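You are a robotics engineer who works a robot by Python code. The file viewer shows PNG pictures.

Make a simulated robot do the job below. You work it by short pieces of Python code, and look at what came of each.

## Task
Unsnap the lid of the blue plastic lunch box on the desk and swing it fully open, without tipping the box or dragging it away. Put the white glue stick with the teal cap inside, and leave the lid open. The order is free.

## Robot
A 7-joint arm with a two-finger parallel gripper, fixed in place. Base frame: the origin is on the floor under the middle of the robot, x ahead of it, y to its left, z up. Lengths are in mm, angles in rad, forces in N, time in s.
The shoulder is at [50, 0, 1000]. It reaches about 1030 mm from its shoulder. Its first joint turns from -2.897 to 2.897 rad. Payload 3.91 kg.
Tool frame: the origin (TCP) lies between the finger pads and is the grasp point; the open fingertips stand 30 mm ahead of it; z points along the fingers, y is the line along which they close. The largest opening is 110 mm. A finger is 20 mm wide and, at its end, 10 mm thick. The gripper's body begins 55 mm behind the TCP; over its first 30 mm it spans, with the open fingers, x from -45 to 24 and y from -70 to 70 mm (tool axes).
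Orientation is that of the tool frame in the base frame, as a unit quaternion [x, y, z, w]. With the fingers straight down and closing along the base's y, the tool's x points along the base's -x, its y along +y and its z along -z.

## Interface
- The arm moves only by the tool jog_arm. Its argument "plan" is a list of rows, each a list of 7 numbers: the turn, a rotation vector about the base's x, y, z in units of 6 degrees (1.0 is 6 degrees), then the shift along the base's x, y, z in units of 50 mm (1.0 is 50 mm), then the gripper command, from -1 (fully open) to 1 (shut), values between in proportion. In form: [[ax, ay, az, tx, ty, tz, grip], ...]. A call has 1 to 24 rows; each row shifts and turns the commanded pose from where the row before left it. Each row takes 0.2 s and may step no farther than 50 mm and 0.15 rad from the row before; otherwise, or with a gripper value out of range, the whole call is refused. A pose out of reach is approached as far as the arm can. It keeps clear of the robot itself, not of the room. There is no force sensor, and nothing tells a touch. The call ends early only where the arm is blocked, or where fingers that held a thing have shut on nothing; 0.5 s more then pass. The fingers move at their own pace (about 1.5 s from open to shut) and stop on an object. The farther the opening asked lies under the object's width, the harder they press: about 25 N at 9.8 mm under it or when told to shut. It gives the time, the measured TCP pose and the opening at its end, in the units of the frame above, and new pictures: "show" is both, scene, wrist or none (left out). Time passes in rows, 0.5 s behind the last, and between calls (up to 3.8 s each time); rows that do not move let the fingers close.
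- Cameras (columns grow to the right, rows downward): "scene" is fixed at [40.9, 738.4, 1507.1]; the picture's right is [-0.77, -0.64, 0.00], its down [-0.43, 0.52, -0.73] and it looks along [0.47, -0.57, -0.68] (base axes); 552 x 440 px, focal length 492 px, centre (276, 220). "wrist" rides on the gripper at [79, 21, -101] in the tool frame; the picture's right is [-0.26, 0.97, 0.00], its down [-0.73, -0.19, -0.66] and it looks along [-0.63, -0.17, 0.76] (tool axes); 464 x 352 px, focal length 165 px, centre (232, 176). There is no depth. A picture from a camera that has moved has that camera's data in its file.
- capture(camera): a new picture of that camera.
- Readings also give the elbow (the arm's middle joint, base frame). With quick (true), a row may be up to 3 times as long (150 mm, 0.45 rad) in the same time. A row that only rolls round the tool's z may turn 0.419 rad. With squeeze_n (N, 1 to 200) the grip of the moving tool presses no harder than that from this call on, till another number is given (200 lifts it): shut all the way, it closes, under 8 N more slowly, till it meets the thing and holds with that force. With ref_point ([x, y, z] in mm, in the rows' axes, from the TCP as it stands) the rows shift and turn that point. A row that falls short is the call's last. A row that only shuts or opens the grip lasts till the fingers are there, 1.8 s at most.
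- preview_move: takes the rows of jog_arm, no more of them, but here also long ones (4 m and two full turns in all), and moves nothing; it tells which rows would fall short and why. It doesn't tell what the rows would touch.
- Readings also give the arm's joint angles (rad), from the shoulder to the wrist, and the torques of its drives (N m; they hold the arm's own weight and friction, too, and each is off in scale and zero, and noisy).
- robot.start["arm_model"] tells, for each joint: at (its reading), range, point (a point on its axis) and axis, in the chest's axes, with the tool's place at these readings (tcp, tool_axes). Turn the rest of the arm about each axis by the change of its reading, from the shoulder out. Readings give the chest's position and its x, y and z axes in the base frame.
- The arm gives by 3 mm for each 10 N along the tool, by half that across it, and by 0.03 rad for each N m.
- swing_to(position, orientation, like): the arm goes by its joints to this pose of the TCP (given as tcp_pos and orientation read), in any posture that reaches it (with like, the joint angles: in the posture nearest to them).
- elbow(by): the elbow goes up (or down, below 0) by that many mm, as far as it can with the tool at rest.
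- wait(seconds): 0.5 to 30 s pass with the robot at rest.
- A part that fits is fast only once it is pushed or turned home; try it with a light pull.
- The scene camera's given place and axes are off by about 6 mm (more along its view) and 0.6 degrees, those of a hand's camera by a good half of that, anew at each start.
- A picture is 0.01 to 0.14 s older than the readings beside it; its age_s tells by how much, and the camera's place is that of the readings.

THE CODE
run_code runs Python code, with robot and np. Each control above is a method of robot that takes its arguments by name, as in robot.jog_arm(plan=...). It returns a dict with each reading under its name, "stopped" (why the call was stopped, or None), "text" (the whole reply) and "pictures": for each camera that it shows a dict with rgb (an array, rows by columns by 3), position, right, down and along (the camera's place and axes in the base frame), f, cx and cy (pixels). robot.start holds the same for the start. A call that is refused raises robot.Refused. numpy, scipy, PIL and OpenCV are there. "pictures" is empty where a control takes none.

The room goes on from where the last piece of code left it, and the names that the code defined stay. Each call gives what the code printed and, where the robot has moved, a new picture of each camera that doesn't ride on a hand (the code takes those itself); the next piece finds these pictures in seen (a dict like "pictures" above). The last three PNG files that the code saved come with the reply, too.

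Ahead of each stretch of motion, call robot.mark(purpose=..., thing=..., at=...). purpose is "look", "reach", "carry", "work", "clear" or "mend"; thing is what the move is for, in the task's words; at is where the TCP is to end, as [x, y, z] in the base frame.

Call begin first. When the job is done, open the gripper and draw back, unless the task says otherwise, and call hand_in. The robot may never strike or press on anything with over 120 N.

Request:
begin()

```text
The code runs in /workdir/runs/start0.
clock: 0.0
tcp_pos: [391.9, 136.3, 1108.1]
orientation: [0.0, 1.0, 0.0, 0.0]
finger_gap: 110.2
joint angles: [-0.339, -0.14, 0.035, 2.082, 0.005, 1.199, 0.372]
joint torques: [-0.29, -8.4, 0.37, -10.74, 0.06, -0.21, -0.11]
elbow: [32.0, -4.9, 1423.7]
chest position: [-0.4, -0.2, 1000.2]
chest axes: [[1.0, 0.0, 0.0], [0.0, 1.0, 0.0], [0.0, 0.0, 1.0]]
at 0 s; pictures: scene
```

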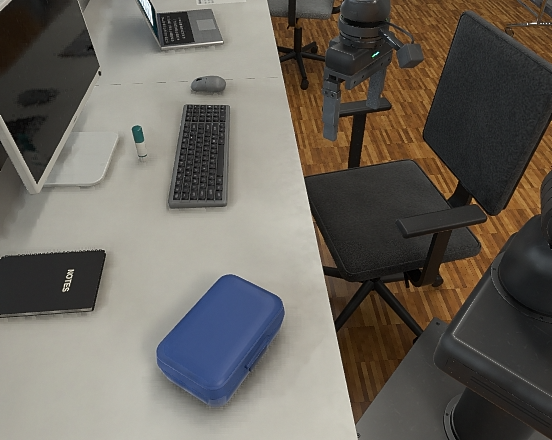

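```python
from PIL import Image
import json
print({k:v for k,v in robot.start.items() if k not in('pictures','text')})
def save(p,name,s=2,crop=None):
    im=Image.fromarray(np.asarray(p['rgb']).astype(np.uint8))
    if crop: im=im.crop(crop)
    im.resize((im.width*s,im.height*s),Image.LANCZOS).save(name)
S0=robot.capture(camera='scene')['pictures']['scene']
W0=robot.capture(camera='wrist')['pictures']['wrist']
for p in (S0,W0): print({k:v for k,v in p.items() if k!='rgb'})
save(S0,'s.png',2); save(W0,'w.png',2); save(S0,'sc.png',6,(140,260,300,420))
```

```text
{'stopped': None, 'clock': 0.0, 'tcp_pos': [391.9, 136.3, 1108.1], 'orientation': [0.0, 1.0, 0.0, 0.0], 'finger_gap': 110.2, 'joint angles': [-0.339, -0.14, 0.035, 2.082, 0.005, 1.199, 0.372], 'joint torques': [-0.29, -8.4, 0.37, -10.74, 0.06, -0.21, -0.11], 'elbow': [32.0, -4.9, 1423.7], 'chest position': [-0.4, -0.2, 1000.2], 'chest axes': [[1.0, 0.0, 0.0], [0.0, 1.0, 0.0], [0.0, 0.0, 1.0]], 'arm_model': {'at': [-0.33807, -0.13963, 0.03508, 2.08218, 0.00524, 1.19904, 0.37106], 'range': [[-2.86234, 2.86234], [-1.46608, 2.05949], [-2.56563, 2.56563], [0.03491, 2.56563], [-2.86234, 2.86234], [-2.00713, 2.00713], [-3.00197, 3.00197]], 'point': [[50.0, 0.0, -179.8], [50.0, 0.0, 0.2], [33.4, -5.9, 125.0], [31.3, -5.1, 421.7], [155.8, 43.5, 412.1], [392.0, 135.4, 313.2], [392.0, 135.4, 243.2]], 'axis': [[0.0, 0.0, -1.0], [-0.3317, 0.9434, 0.0], [-0.1313, -0.0462, 0.9903], [-0.3643, 0.9313, -0.0049], [0.8683, 0.3378, -0.3633], [-0.3626, 0.932, 0.0], [0.0001, 0.0, -1.0]], 'slides': [False, False, False, False, False, False, False], 'tcp': [392.0, 135.4, 108.2], 'tool_axes': [[-1.0, 0.0, -0.0001], [0.0, 1.0, 0.0], [0.0001, 0.0, -1.0]]}}
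{'position': array([  40.9,  738.4, 1507.1]), 'right': array([-0.7695, -0.6386,  0.    ]), 'down': array([-0.433 ,  0.5218, -0.735 ]), 'along': array([ 0.4694, -0.5656, -0.6781]), 'f': 491.9, 'cx': 276.0, 'cy': 220.0, 'age_s': 0.03}
{'position': array([ 312.7,  156.6, 1208.6]), 'right': array([ 2.573e-01,  9.663e-01, -7.000e-04]), 'down': array([ 0.7299, -0.1939,  0.6555]), 'along': array([ 0.6333, -0.1692, -0.7552]), 'f': 164.8, 'cx': 232.0, 'cy': 176.0, 'age_s': 0.048}
at 0 s; pictures: s.png, w.png, sc.png
```

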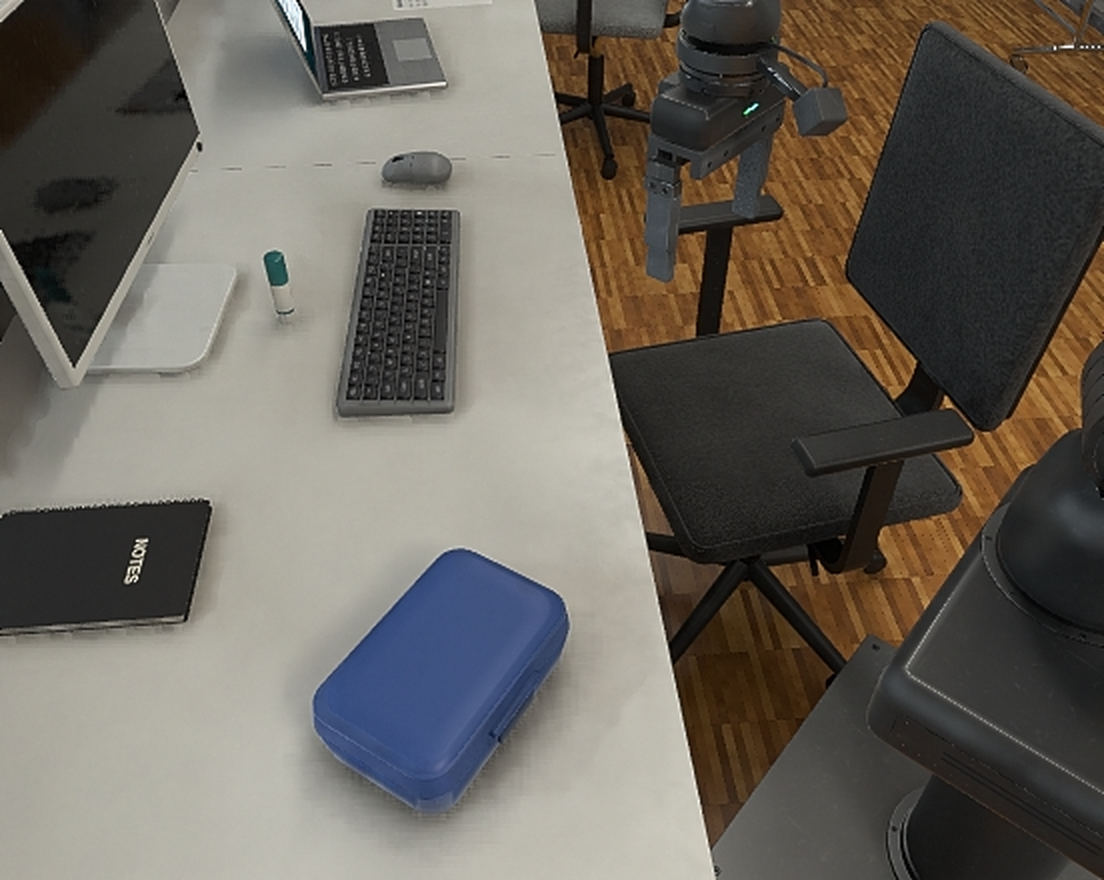

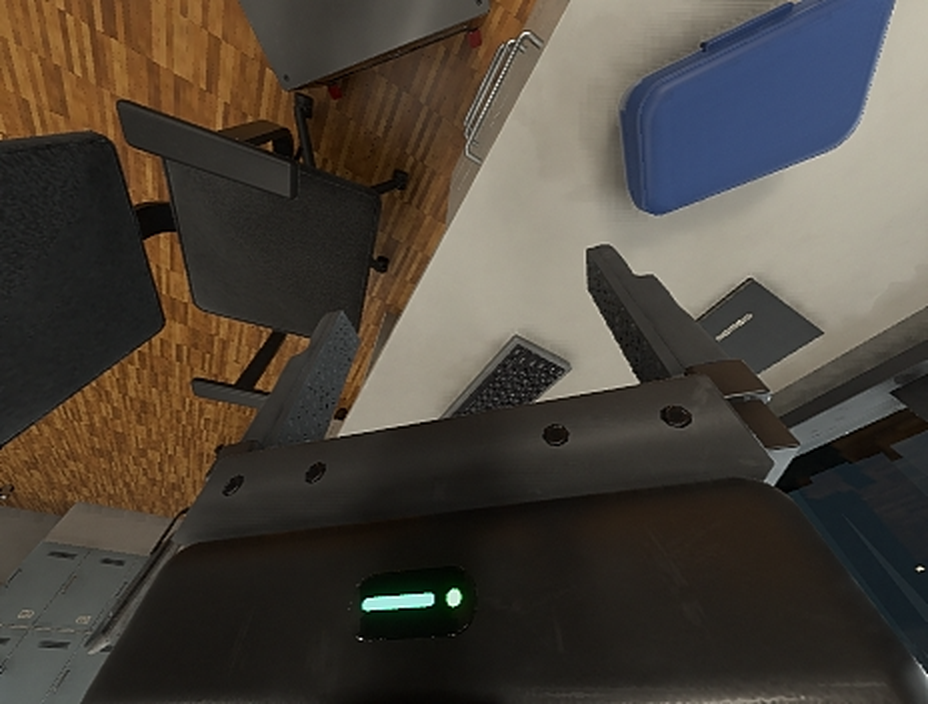

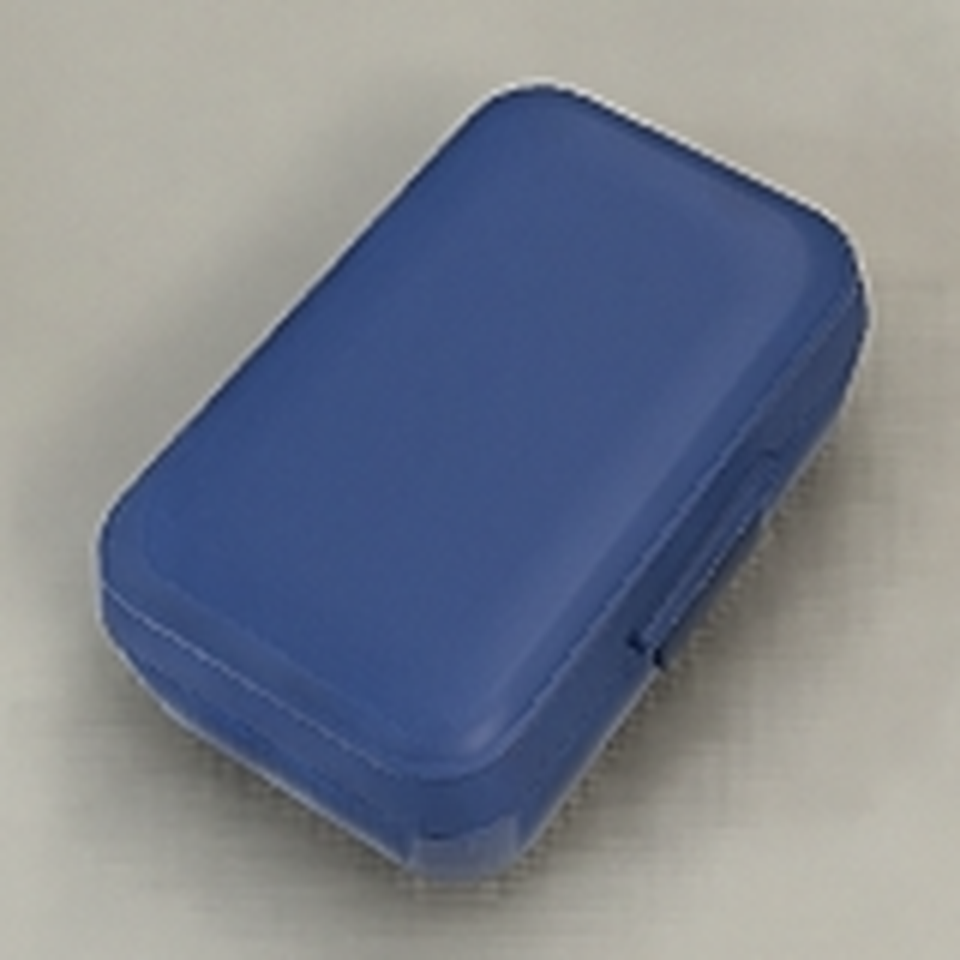

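```python
def ray(p,u,v):
    d=np.array(p['along'])+np.array(p['right'])*(u-p['cx'])/p['f']+np.array(p['down'])*(v-p['cy'])/p['f']
    return np.array(p['position'],float),d/np.linalg.norm(d)
def onz(p,u,v,z):
    o,d=ray(p,u,v); return o+d*(z-o[2])/d[2]
def proj(p,X):
    r=np.asarray(X,float)-p['position']; z=r@p['along']
    return np.stack([p['cx']+p['f']*(r@p['right'])/z,p['cy']+p['f']*(r@p['down'])/z],-1)
def tri(*obs):
    A=np.zeros((3,3));b=np.zeros(3)
    for p,u,v in obs:
        o,d=ray(p,u,v);M=np.eye(3)-np.outer(d,d);A+=M;b+=M@o
    X=np.linalg.solve(A,b)
    return X.round(1),[ (proj(p,X)-[u,v]).round(1) for p,u,v in obs]
def avg(cam,n=8):
    ps=[robot.capture(camera=cam)['pictures'][cam] for i in range(n)]
    p=dict(ps[-1]); p['rgb']=np.mean([q['rgb'].astype(float) for q in ps],0); return p
def gsave(p,name,s,crop,g=0.65):
    q=dict(p); q['rgb']=255*(np.asarray(p['rgb'],float)/255)**g; save(q,name,s,crop)
gsave(W0,'w.png',7,(300,0,460,120))
gsave(S0,'sc.png',12,(215,310,295,410))
gsave(W0,'w2.png',5,(210,120,430,220))
```

```text
at 0 s; pictures: w.png, sc.png, w2.png
```

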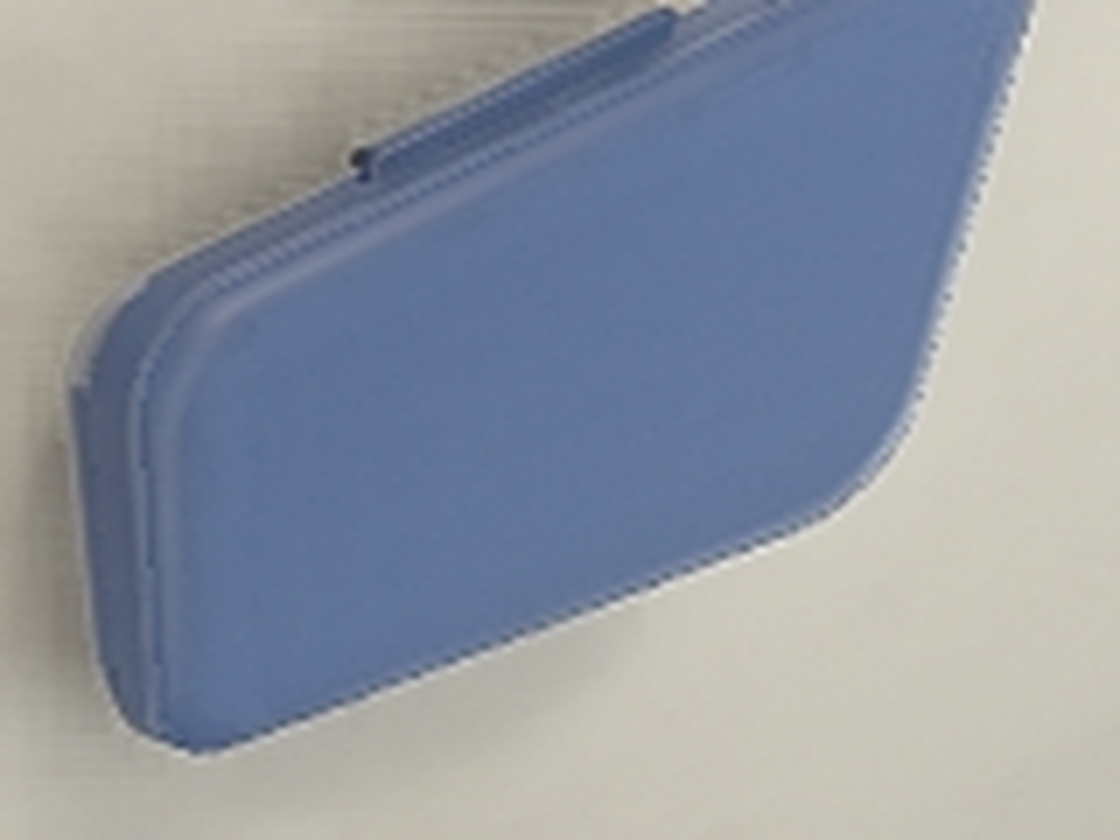

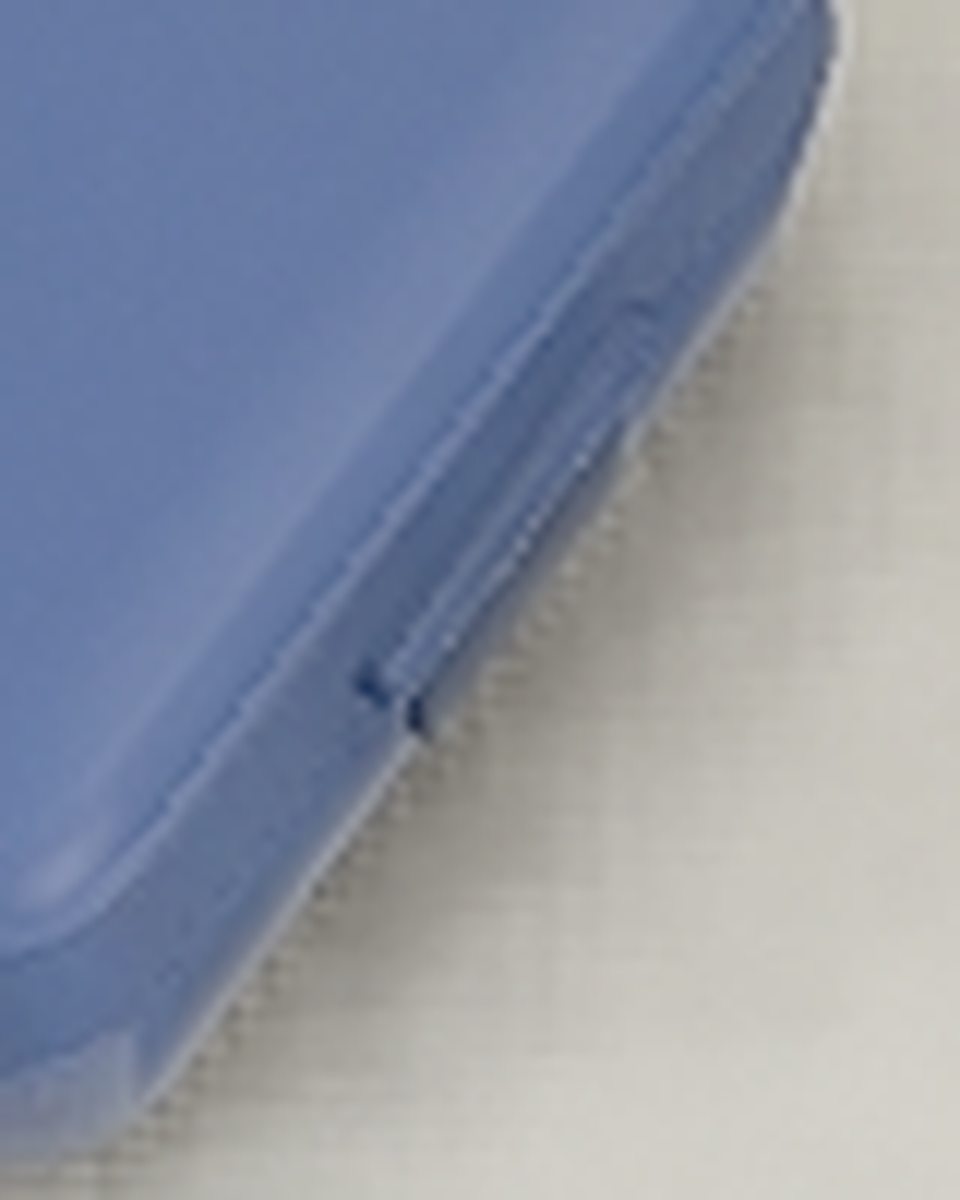

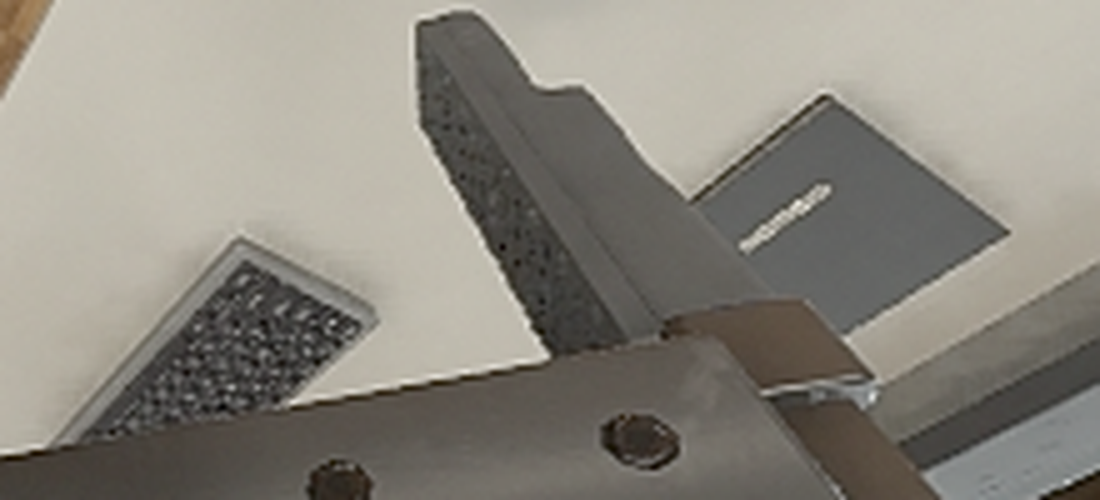

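```python
print('notebook',tri((S0,93.5,308),(W0,210+829/5,120+97/5)))
print('NOTES',tri((S0,68,280.5),(W0,210+785/5,120+217/5)))
print('kb1',tri((S0,227,204),(W0,210+242/5,120+243/5)))
print('kb2',tri((S0,168,204),(W0,210+378/5,120+320/5)))
print('tabA',tri((S0,215+415/12,310+705/12),(W0,300+672/7,10/7)))
print('tabB',tri((S0,215+668/12,310+350/12),(W0,300+365/7,150/7)))
for z in (720,740,760):
    print(z,'edge',onz(S0,357,439,z).round(),onz(S0,268,0,z).round(),onz(W0,285,0,z).round(),onz(W0,170,216,z).round())
    print('glue',onz(S0,142.5,157,z).round())
```

```text
notebook (array([667.3, 519.9, 753.9]), [array([1. , 1.2]), array([0.2, 0.9])])
NOTES (array([757.5, 514. , 759.1]), [array([1.1, 1.5]), array([0.2, 1.1])])
kb1 (array([672.1, 153.4, 769.5]), [array([0.1, 0.1]), array([0. , 0.1])])
kb2 (array([775. , 239.6, 767.5]), [array([0.6, 0.9]), array([0.1, 0.7])])
tabA (array([344.3, 442.2, 792.3]), [array([-1. , -0.5]), array([-0.2, -1.2])])
tabB (array([354. , 375.9, 789.1]), [array([-0.2, -0.1]), array([-0.1, -0.3])])
720 edge [158. 395. 720.] [ 1563. -1038.   720.] [291. 274. 720.] [ 898. -319.  720.]
glue [1030.  120.  720.]
740 edge [155. 404. 740.] [1524. -993.  740.] [292. 269. 740.] [ 874. -299.  740.]
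glue [1005.  135.  740.]
760 edge [152. 413. 760.] [1486. -948.  760.] [293. 264. 760.] [ 850. -280.  760.]
glue [980. 151. 760.]
at 0 s; pictures: none, as the robot has not moved
```

```python
import cv2
def ortho(p,z,xr,yr,s=3):
    xs=np.arange(xr[1],xr[0],-1/s); ys=np.arange(yr[1],yr[0],-1/s)
    X,Y=np.meshgrid(xs,ys,indexing='ij')
    uv=proj(p,np.stack([X,Y,np.full_like(X,z)],-1)).astype(np.float32)-0.5
    im=cv2.remap(np.asarray(p['rgb']).astype(np.uint8),uv[...,0],uv[...,1],cv2.INTER_CUBIC)
    im=(255*(im/255)**0.7).astype(np.uint8)
    for x in range((xr[0]//50+1)*50,xr[1],50):
        r=int((xr[1]-x)*s); cv2.line(im,(0,r),(im.shape[1],r),(255,255,0),1); cv2.putText(im,str(x),(2,r-2),0,0.45,(255,0,0),1)
    for y in range((yr[0]//50+1)*50,yr[1],50):
        c=int((yr[1]-y)*s); cv2.line(im,(c,0),(c,im.shape[0]),(255,255,0),1); cv2.putText(im,str(y),(c+2,12),0,0.45,(255,0,0),1)
    return im
a=ortho(S0,812,(310,540),(280,560));b=ortho(W0,812,(310,540),(280,560))
Image.fromarray(np.hstack([a,b])).save('o.png')
gsave(S0,'g.png',12,(115,110,175,175),0.9)
```

```text
at 0 s; pictures: o.png, g.png
```

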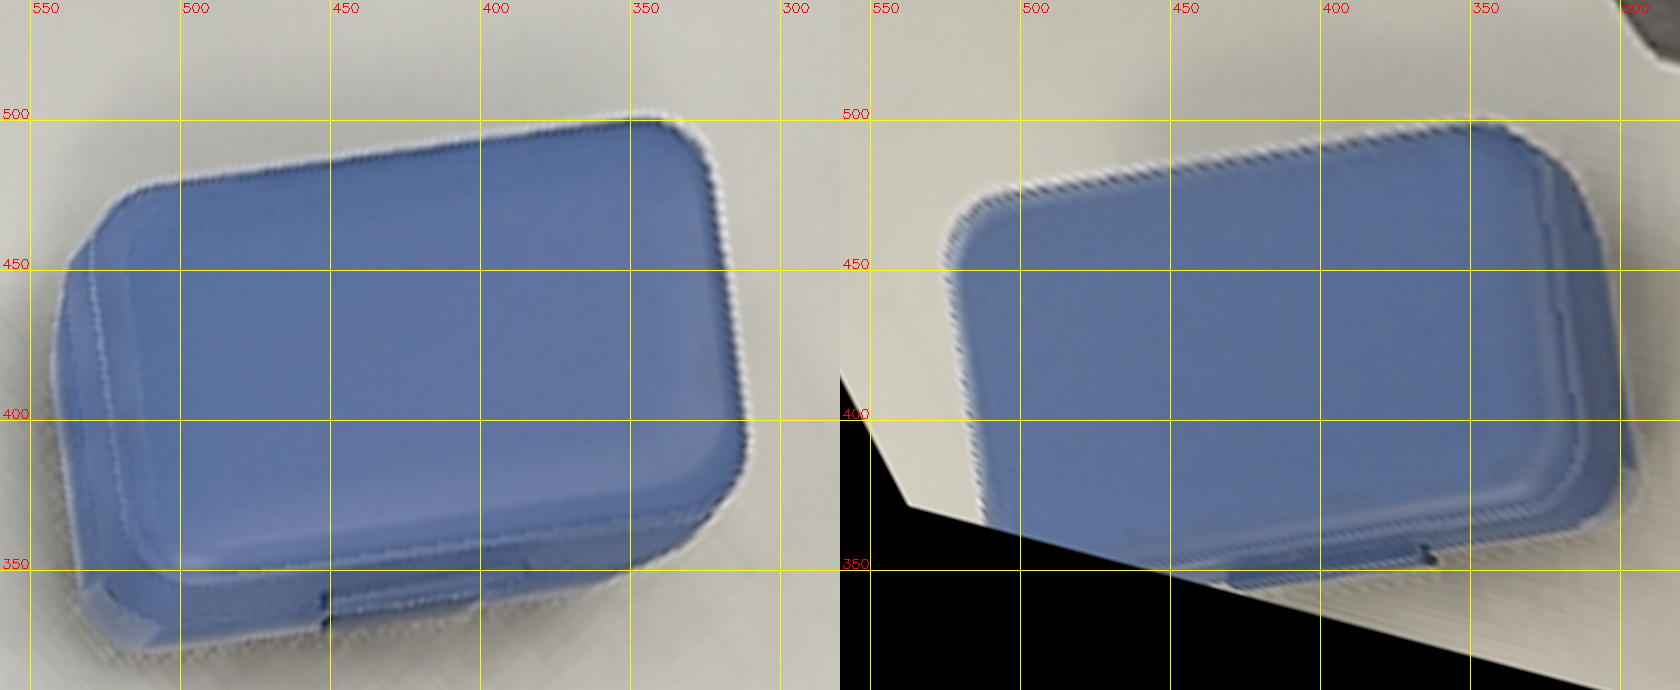

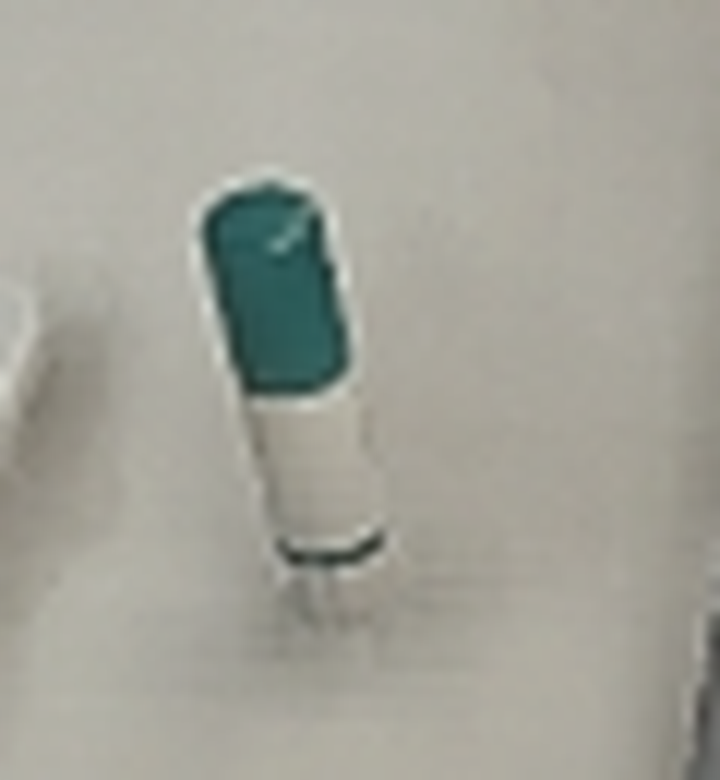

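```python
from scipy.spatial.transform import Rotation as Rot, Slerp
def Rtool(yaw,tilt,roll=0):
    return Rot.from_euler('z',yaw,degrees=True)*Rot.from_euler('y',-tilt,degrees=True)*Rot.from_quat([0,1,0,0])*Rot.from_euler('z',roll,degrees=True)
cmd={'p':np.array(robot.start['tcp_pos'],float),'R':Rot.from_quat(robot.start['orientation']),'g':-1.0}
def gap2g(w): return float(np.clip(1-2*w/110,-1,1))
def rows_from(poses,start=None):
    s=start or cmd; p,R=s['p'],s['R']; rows=[]
    for q,Q,g in poses:
        rows.append([*map(float,(Q*R.inv()).as_rotvec()/np.radians(6)),*map(float,(np.array(q)-p)/50),float(g)]); p,R=np.array(q,float),Q
    return rows
def path(ctrl,R1,g,n,start=None,ease=True):
    s=start or cmd
    P=[s['p']]+[np.array(c,float) for c in ctrl]
    sl=Slerp([0,1],Rot.concatenate([s['R'],R1])); out=[]
    for i in range(1,n+1):
        t=i/n
        if ease: t=0.4*t+0.6*(3*t*t-2*t**3)
        Q=list(P)
        while len(Q)>1: Q=[(1-t)*a+t*b for a,b in zip(Q[:-1],Q[1:])]
        out.append((Q[0],sl(min(t,1.0)),g))
    return out
log=[]
def go(poses,show='both',**kw):
    r=robot.jog_arm(plan=rows_from(poses),show=show,**kw)
    cmd['p'],cmd['R'],cmd['g']=np.array(poses[-1][0],float),poses[-1][1],poses[-1][2]
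    print('stopped',r['stopped'],'t',r['clock'],'tcp',r['tcp_pos'],'err',(np.array(r['tcp_pos'])-cmd['p']).round(1),'rerr',(Rot.from_quat(r['orientation'])*cmd['R'].inv()).as_rotvec().round(3),'gap',r['finger_gap'])
    print(' q',r['joint angles'],'tau',r['joint torques'],'elbow',r['elbow'])
    log.append(r); return r
yaw=8.0
U=np.array([np.cos(np.radians(yaw)),np.sin(np.radians(yaw)),0]);V=np.array([-U[1],U[0],0]);Z=np.array([0,0,1.])
TAB=np.array([349,409,0.])
def B(u,v,z): return TAB+u*U+v*V+z*Z
def toB(X): d=np.array(X)-TAB; return np.array([d@U,d@V,d[2]]).round(1)
pp=path([B(-70,-20,960),B(-52,0,820)],Rtool(yaw,45),-1,16)
print(np.abs(np.array(rows_from(pp))).max(0))
print(robot.preview_move(plan=rows_from(pp))['text'])
```

```text
[0.04238755 0.60617026 0.10233261 0.22794792 0.54241059 0.46753617
 1.        ]
every row is in reach
at 0 s; pictures: scene
```

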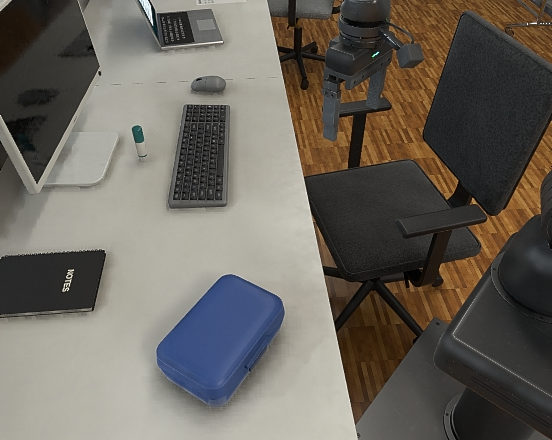

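```python
pp=path([B(-70,-20,960),B(-52,0,820)],Rtool(yaw,45),1,14)
robot.mark(purpose='reach',thing='snap of the lid of the blue lunch box',at=B(-52,0,820).tolist())
r=go(pp); W1=r['pictures']['wrist']; S1=r['pictures']['scene']
def wsave(p,name='w.png',s=3,crop=None,g=0.7):
    im=Image.fromarray((255*(np.asarray(p['rgb'],float)/255)**g).astype(np.uint8))
    if crop: im=im.crop(crop)
    im.resize((im.width*s,im.height*s),Image.LANCZOS).save(name)
wsave(W1)
```

```text
stopped None t 3.3 tcp [297.2, 401.1, 819.1] err [-0.3 -0.7 -0.9] rerr [ 0.001 -0.001  0.006] gap 0.2
 q [-0.997, 0.569, 0.342, 2.332, -1.74, 0.881, 2.724] tau [-0.26, -19.19, 1.86, -4.55, -0.25, 0.58, -0.08] elbow [178.6, 224.2, 1332.2]
at 3 s; pictures: scene, w.png
```

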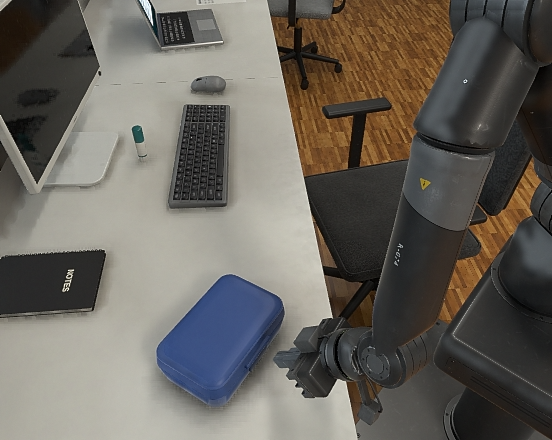

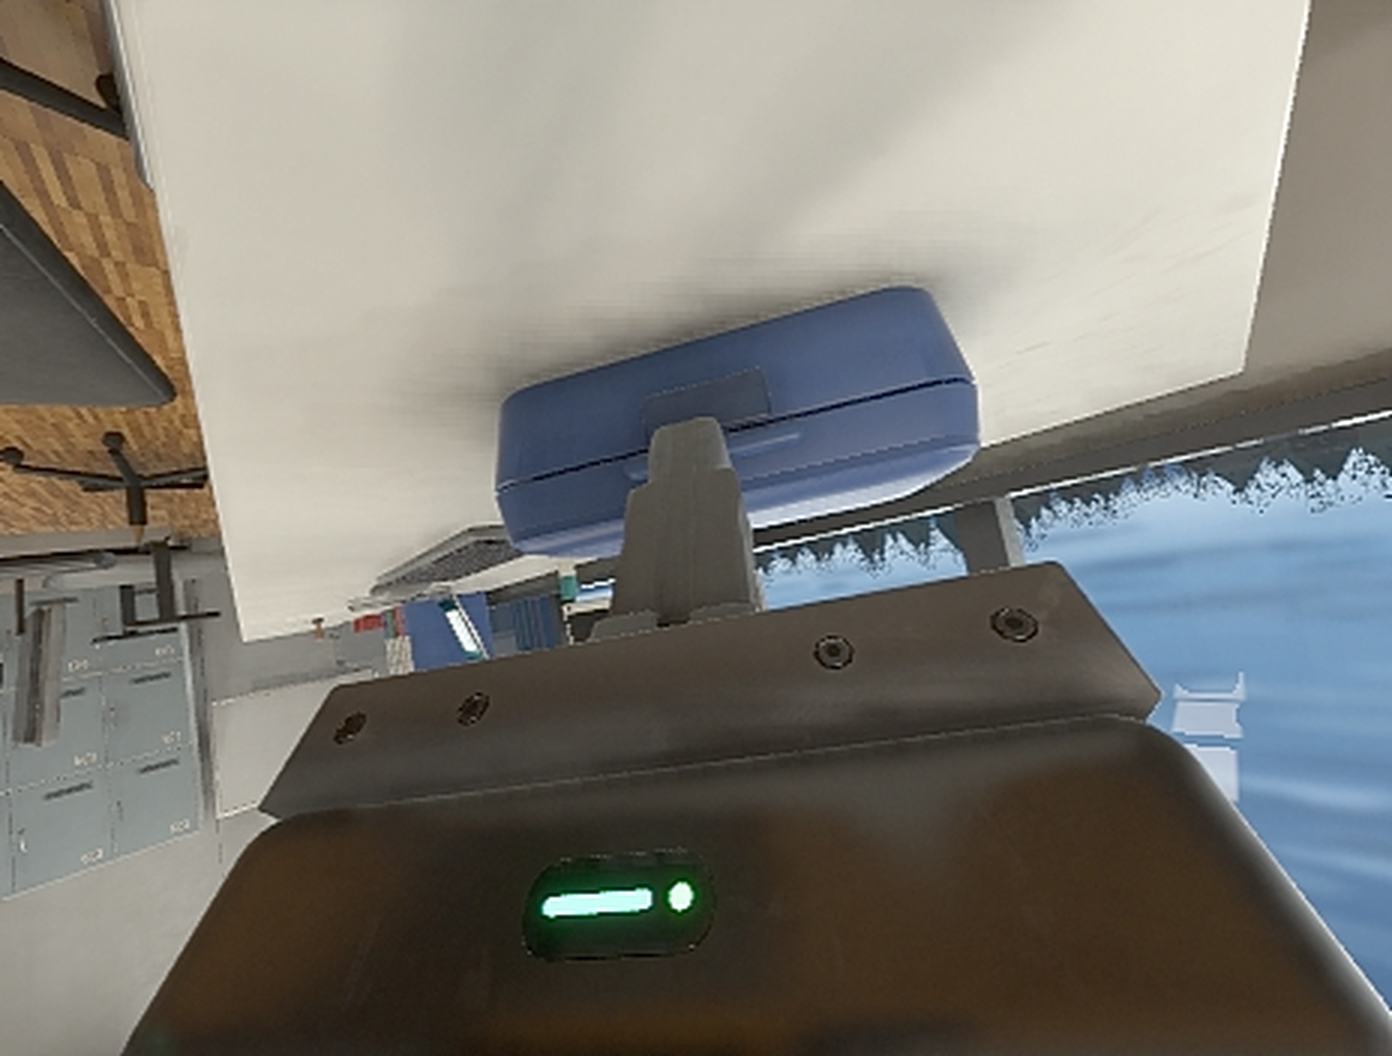

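```python
def plane(p,O,A,Bv,ar,br,s=6,g=0.7,step=10,grid=True):
    a=np.arange(ar[0],ar[1],1/s); b=np.arange(br[1],br[0],-1/s)
    Bb,Aa=np.meshgrid(b,a,indexing='ij')
    X=np.array(O)+Aa[...,None]*A+Bb[...,None]*Bv
    uv=proj(p,X).astype(np.float32)-0.5
    im=cv2.remap(np.asarray(p['rgb']).astype(np.float32),uv[...,0],uv[...,1],cv2.INTER_CUBIC).clip(0,255)
    im=np.ascontiguousarray((255*(im/255)**g).astype(np.uint8))
    if grid:
      for x in range((br[0]//step+1)*step,br[1],step):
        r=int((br[1]-x)*s); cv2.line(im,(0,r),(25,r),(255,0,0),1);cv2.line(im,(im.shape[1]-25,r),(im.shape[1],r),(255,0,0),1); cv2.putText(im,str(x),(2,r-2),0,0.4,(255,0,0),1)
      for y in range((ar[0]//step+1)*step,ar[1],step):
        c=int((y-ar[0])*s); cv2.line(im,(c,0),(c,20),(255,0,0),1); cv2.putText(im,str(y),(c+2,12),0,0.4,(255,0,0),1)
    return im
W1a=avg('wrist',6); S1a=avg('scene',6)
print(np.abs(W1a['rgb']-W1['rgb']).mean(), W1a['position'])
Image.fromarray(plane(W1a,B(5,0,0),-V,Z,(-120,120),(730,840))).save('f.png')
im=plane(W1a,B(3,0,0),-V,Z,(-55,55),(755,820),s=12,g=1).astype(float)
Image.fromarray(((im-20)*2.2).clip(0,255).astype(np.uint8)).save('f2.png')
q=dict(S1a);q['rgb']=((S1a['rgb']-10)*2.0).clip(0,255); wsave(q,'sc.png',12,(230,320,310,395),1)
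```

```text
2.499885710553814 [168.4 402.5 834.2]
at 3 s; pictures: f.png, f2.png, sc.png
```

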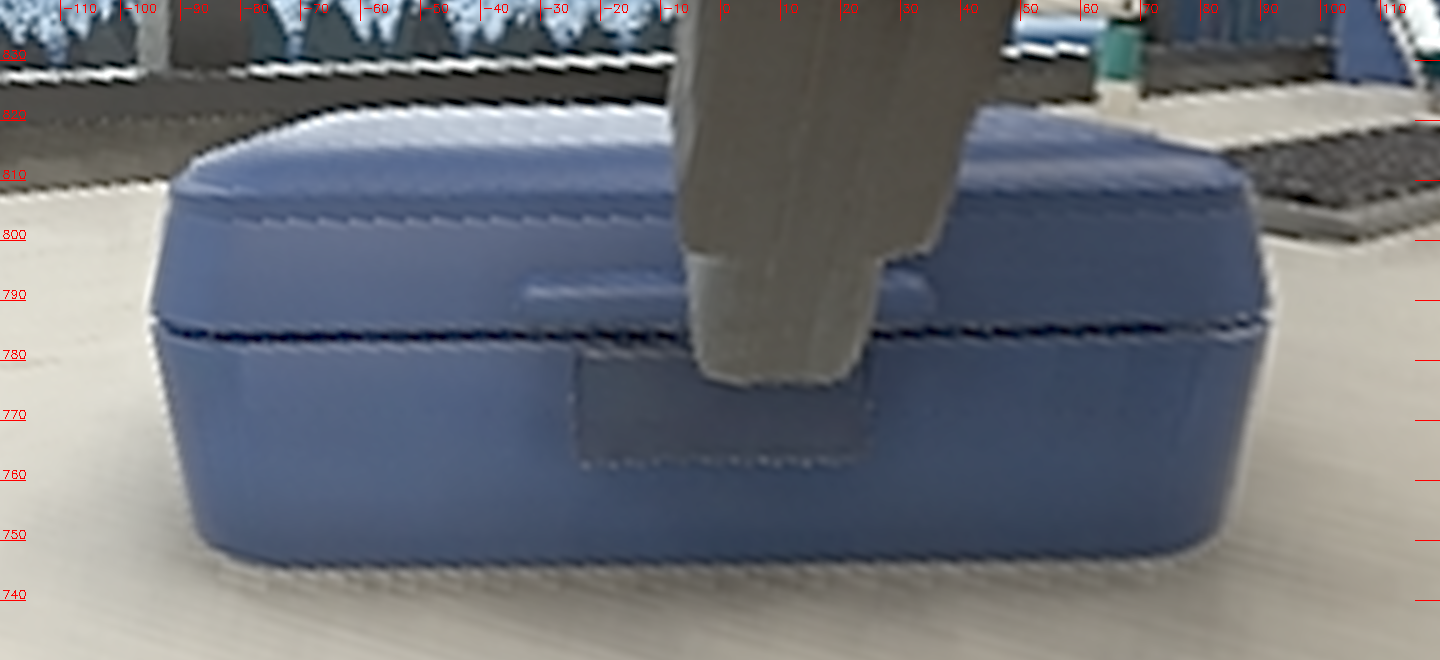

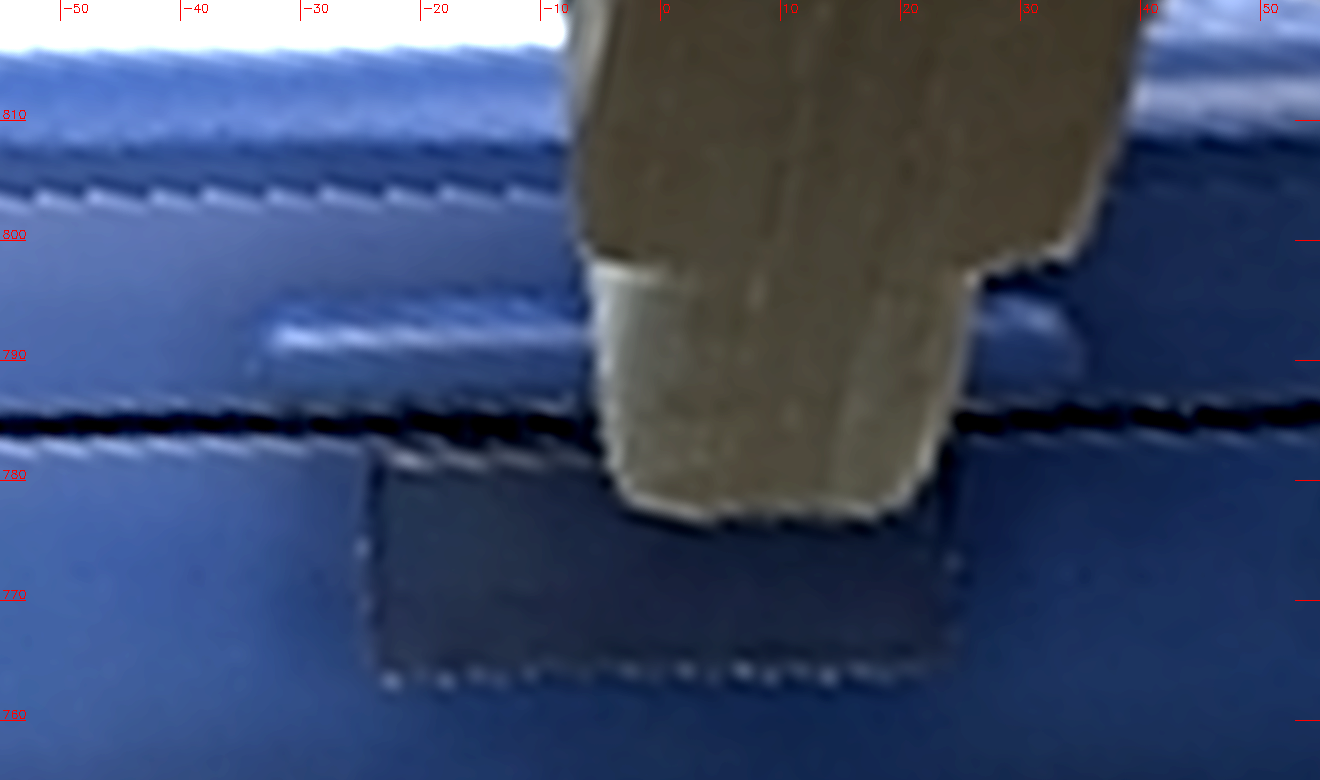

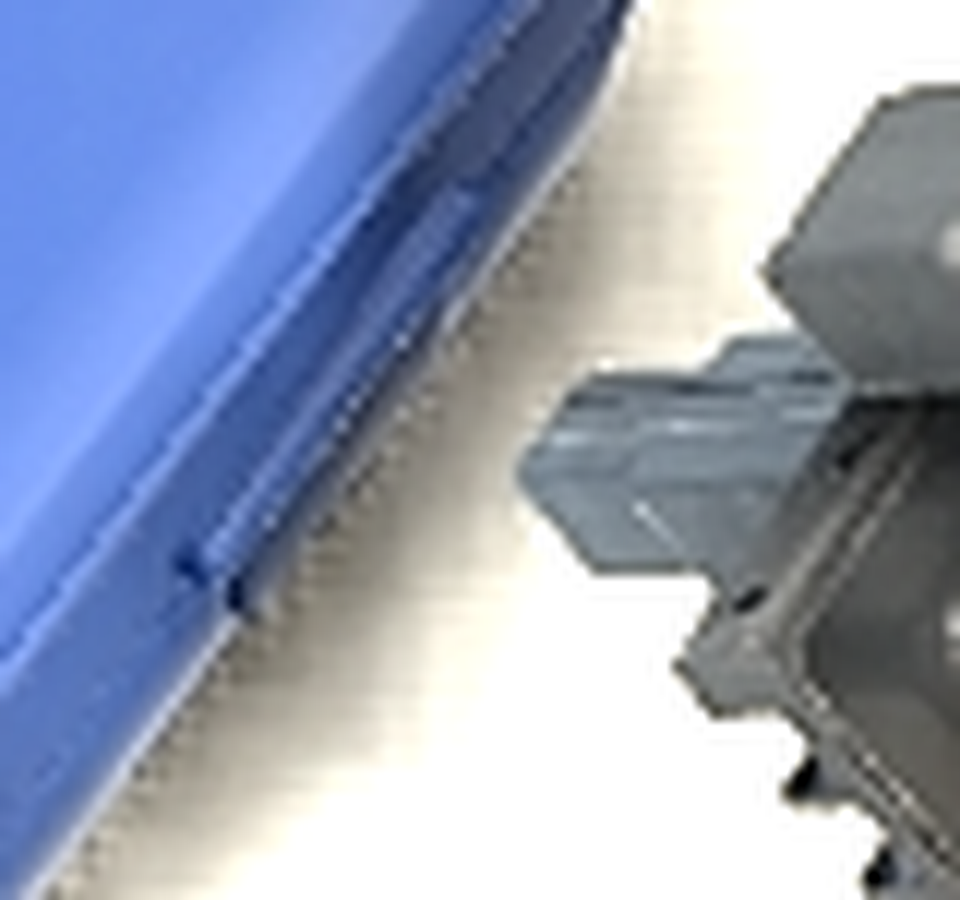

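```python
def boxedges(f,a,b,c):
    E=[]
    for i in (0,1):
        for j in (0,1):
            E+= [(f(a[0],b[i],c[j]),f(a[1],b[i],c[j])),(f(a[i],b[0],c[j]),f(a[i],b[1],c[j])),(f(a[i],b[j],c[0]),f(a[i],b[j],c[1]))]
    return E
def fingers(r):
    R=Rot.from_quat(r['orientation']);p=np.array(r['tcp_pos']);g=r['finger_gap']/2
    f=lambda x,y,z:p+R.apply([x,y,z])
    return boxedges(f,(-10,10),(g,g+10),(0,30))+boxedges(f,(-10,10),(-g,-g-10),(0,30))
def over(p,crop,s,sets,gain=1.6,rot=False):
    im=Image.fromarray((np.asarray(p['rgb'],float)*gain).clip(0,255).astype(np.uint8)).crop(crop)
    im=np.array(im.resize((im.width*s,im.height*s),Image.BICUBIC))
    for E,col in sets:
        for a,b in E:
            a=(proj(p,a)-crop[:2])*s;b=(proj(p,b)-crop[:2])*s
            cv2.line(im,tuple(int(x) for x in a),tuple(int(x) for x in b),col,1,cv2.LINE_AA)
    return im[::-1,::-1] if rot else im
lip=boxedges(B,(0,8),(-34,34),(787,792)); pl=boxedges(B,(3,8),(-24,24),(764,782))
M=[(lip,(255,255,0)),(pl,(0,255,0))]
Image.fromarray(over(W1a,(195,110,285,170),14,M+[(fingers(r),(255,0,0))],rot=True)).save('a.png')
Image.fromarray(over(S1a,(230,325,310,385),14,M+[(fingers(r),(255,0,0))])).save('b.png')
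Image.fromarray(over(W0,(140,0,410,200),5,M+[(fingers(robot.start),(255,0,0))],1.2)).save('c.png')
```

```text
at 3 s; pictures: a.png, b.png, c.png
```

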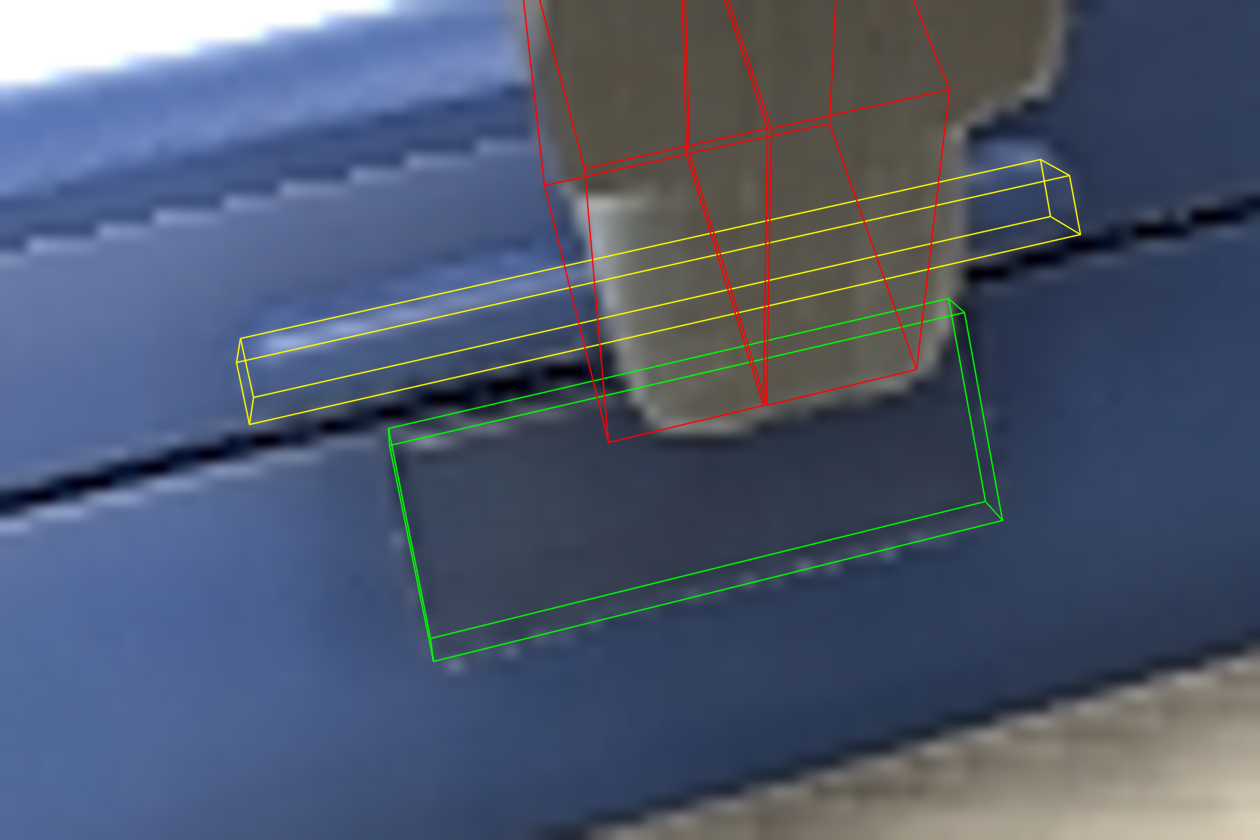

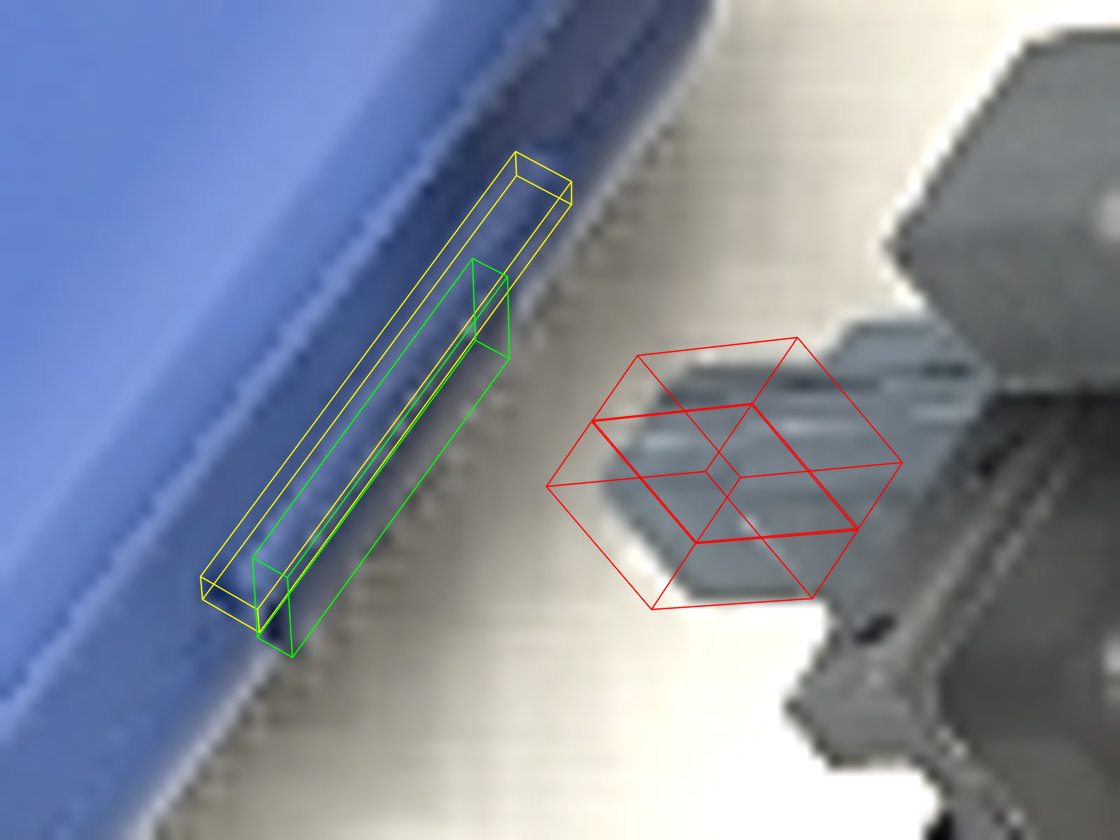

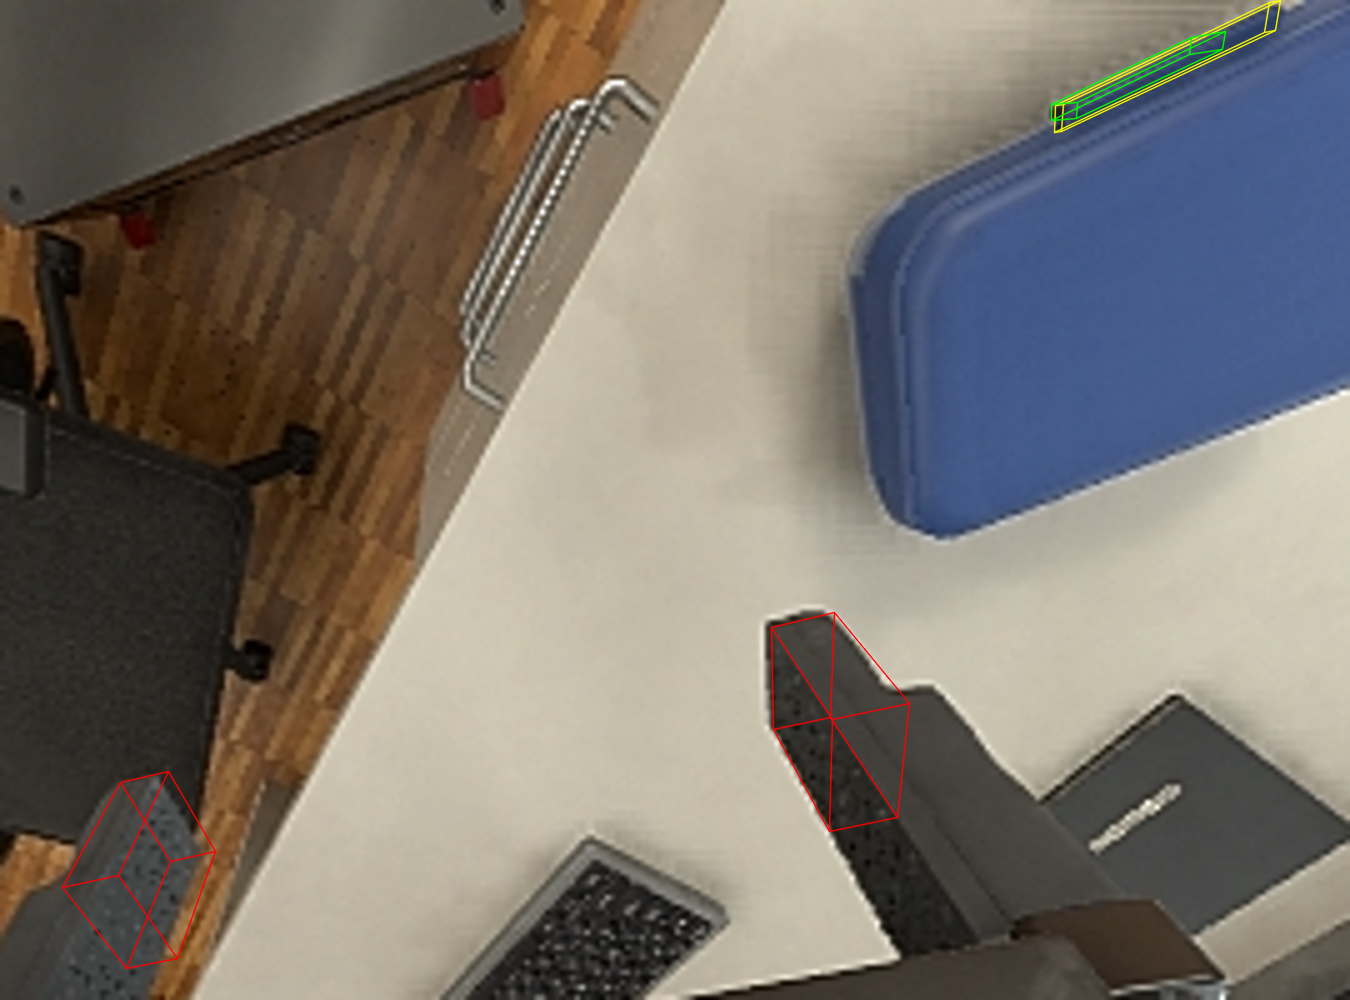

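```python
ET=np.array([-10,0,30.])
def tcp_for(E,R): return np.array(E)-R.apply(ET)
def edge(r): return toB(np.array(r['tcp_pos'])+Rot.from_quat(r['orientation']).apply(ET))
R2=Rtool(yaw-0.3,53)
T=tcp_for(B(-6,1.3,778.5),R2)
pp=path([(cmd['p']+T)/2-6*U-5*Z,T],R2,gap2g(52),6)
print(robot.preview_move(plan=rows_from(pp))['text'])
robot.mark(purpose='reach',thing='snap of the lid of the blue lunch box',at=T.tolist())
r=go(pp); r2=r; print(edge(r))
W2=avg('wrist',6); S2=avg('scene',6)
Image.fromarray(over(W2,(160,90,350,200),7,M+[(fingers(r),(255,0,0))],rot=True)).save('a.png')
Image.fromarray(over(S2,(220,325,300,395),12,[])).save('b.png')
Image.fromarray(plane(W2,B(3,0,0),-V,Z,(-110,110),(735,830),s=7)).save('f.png')
```

```text
every row is in reach
stopped None t 5.0 tcp [313.3, 404.9, 786.9] err [ 0.1 -0.5 -1.7] rerr [ 0.    -0.002 -0.   ] gap 52.6
 q [-1.049, 0.709, 0.288, 2.307, -1.887, 1.045, 2.899] tau [0.25, -22.29, 2.07, -4.01, -0.16, 0.68, -0.06] elbow [188.9, 267.7, 1293.1]
[-5.900e+00  7.000e-01  7.769e+02]
at 5 s; pictures: scene, a.png, b.png, f.png
```

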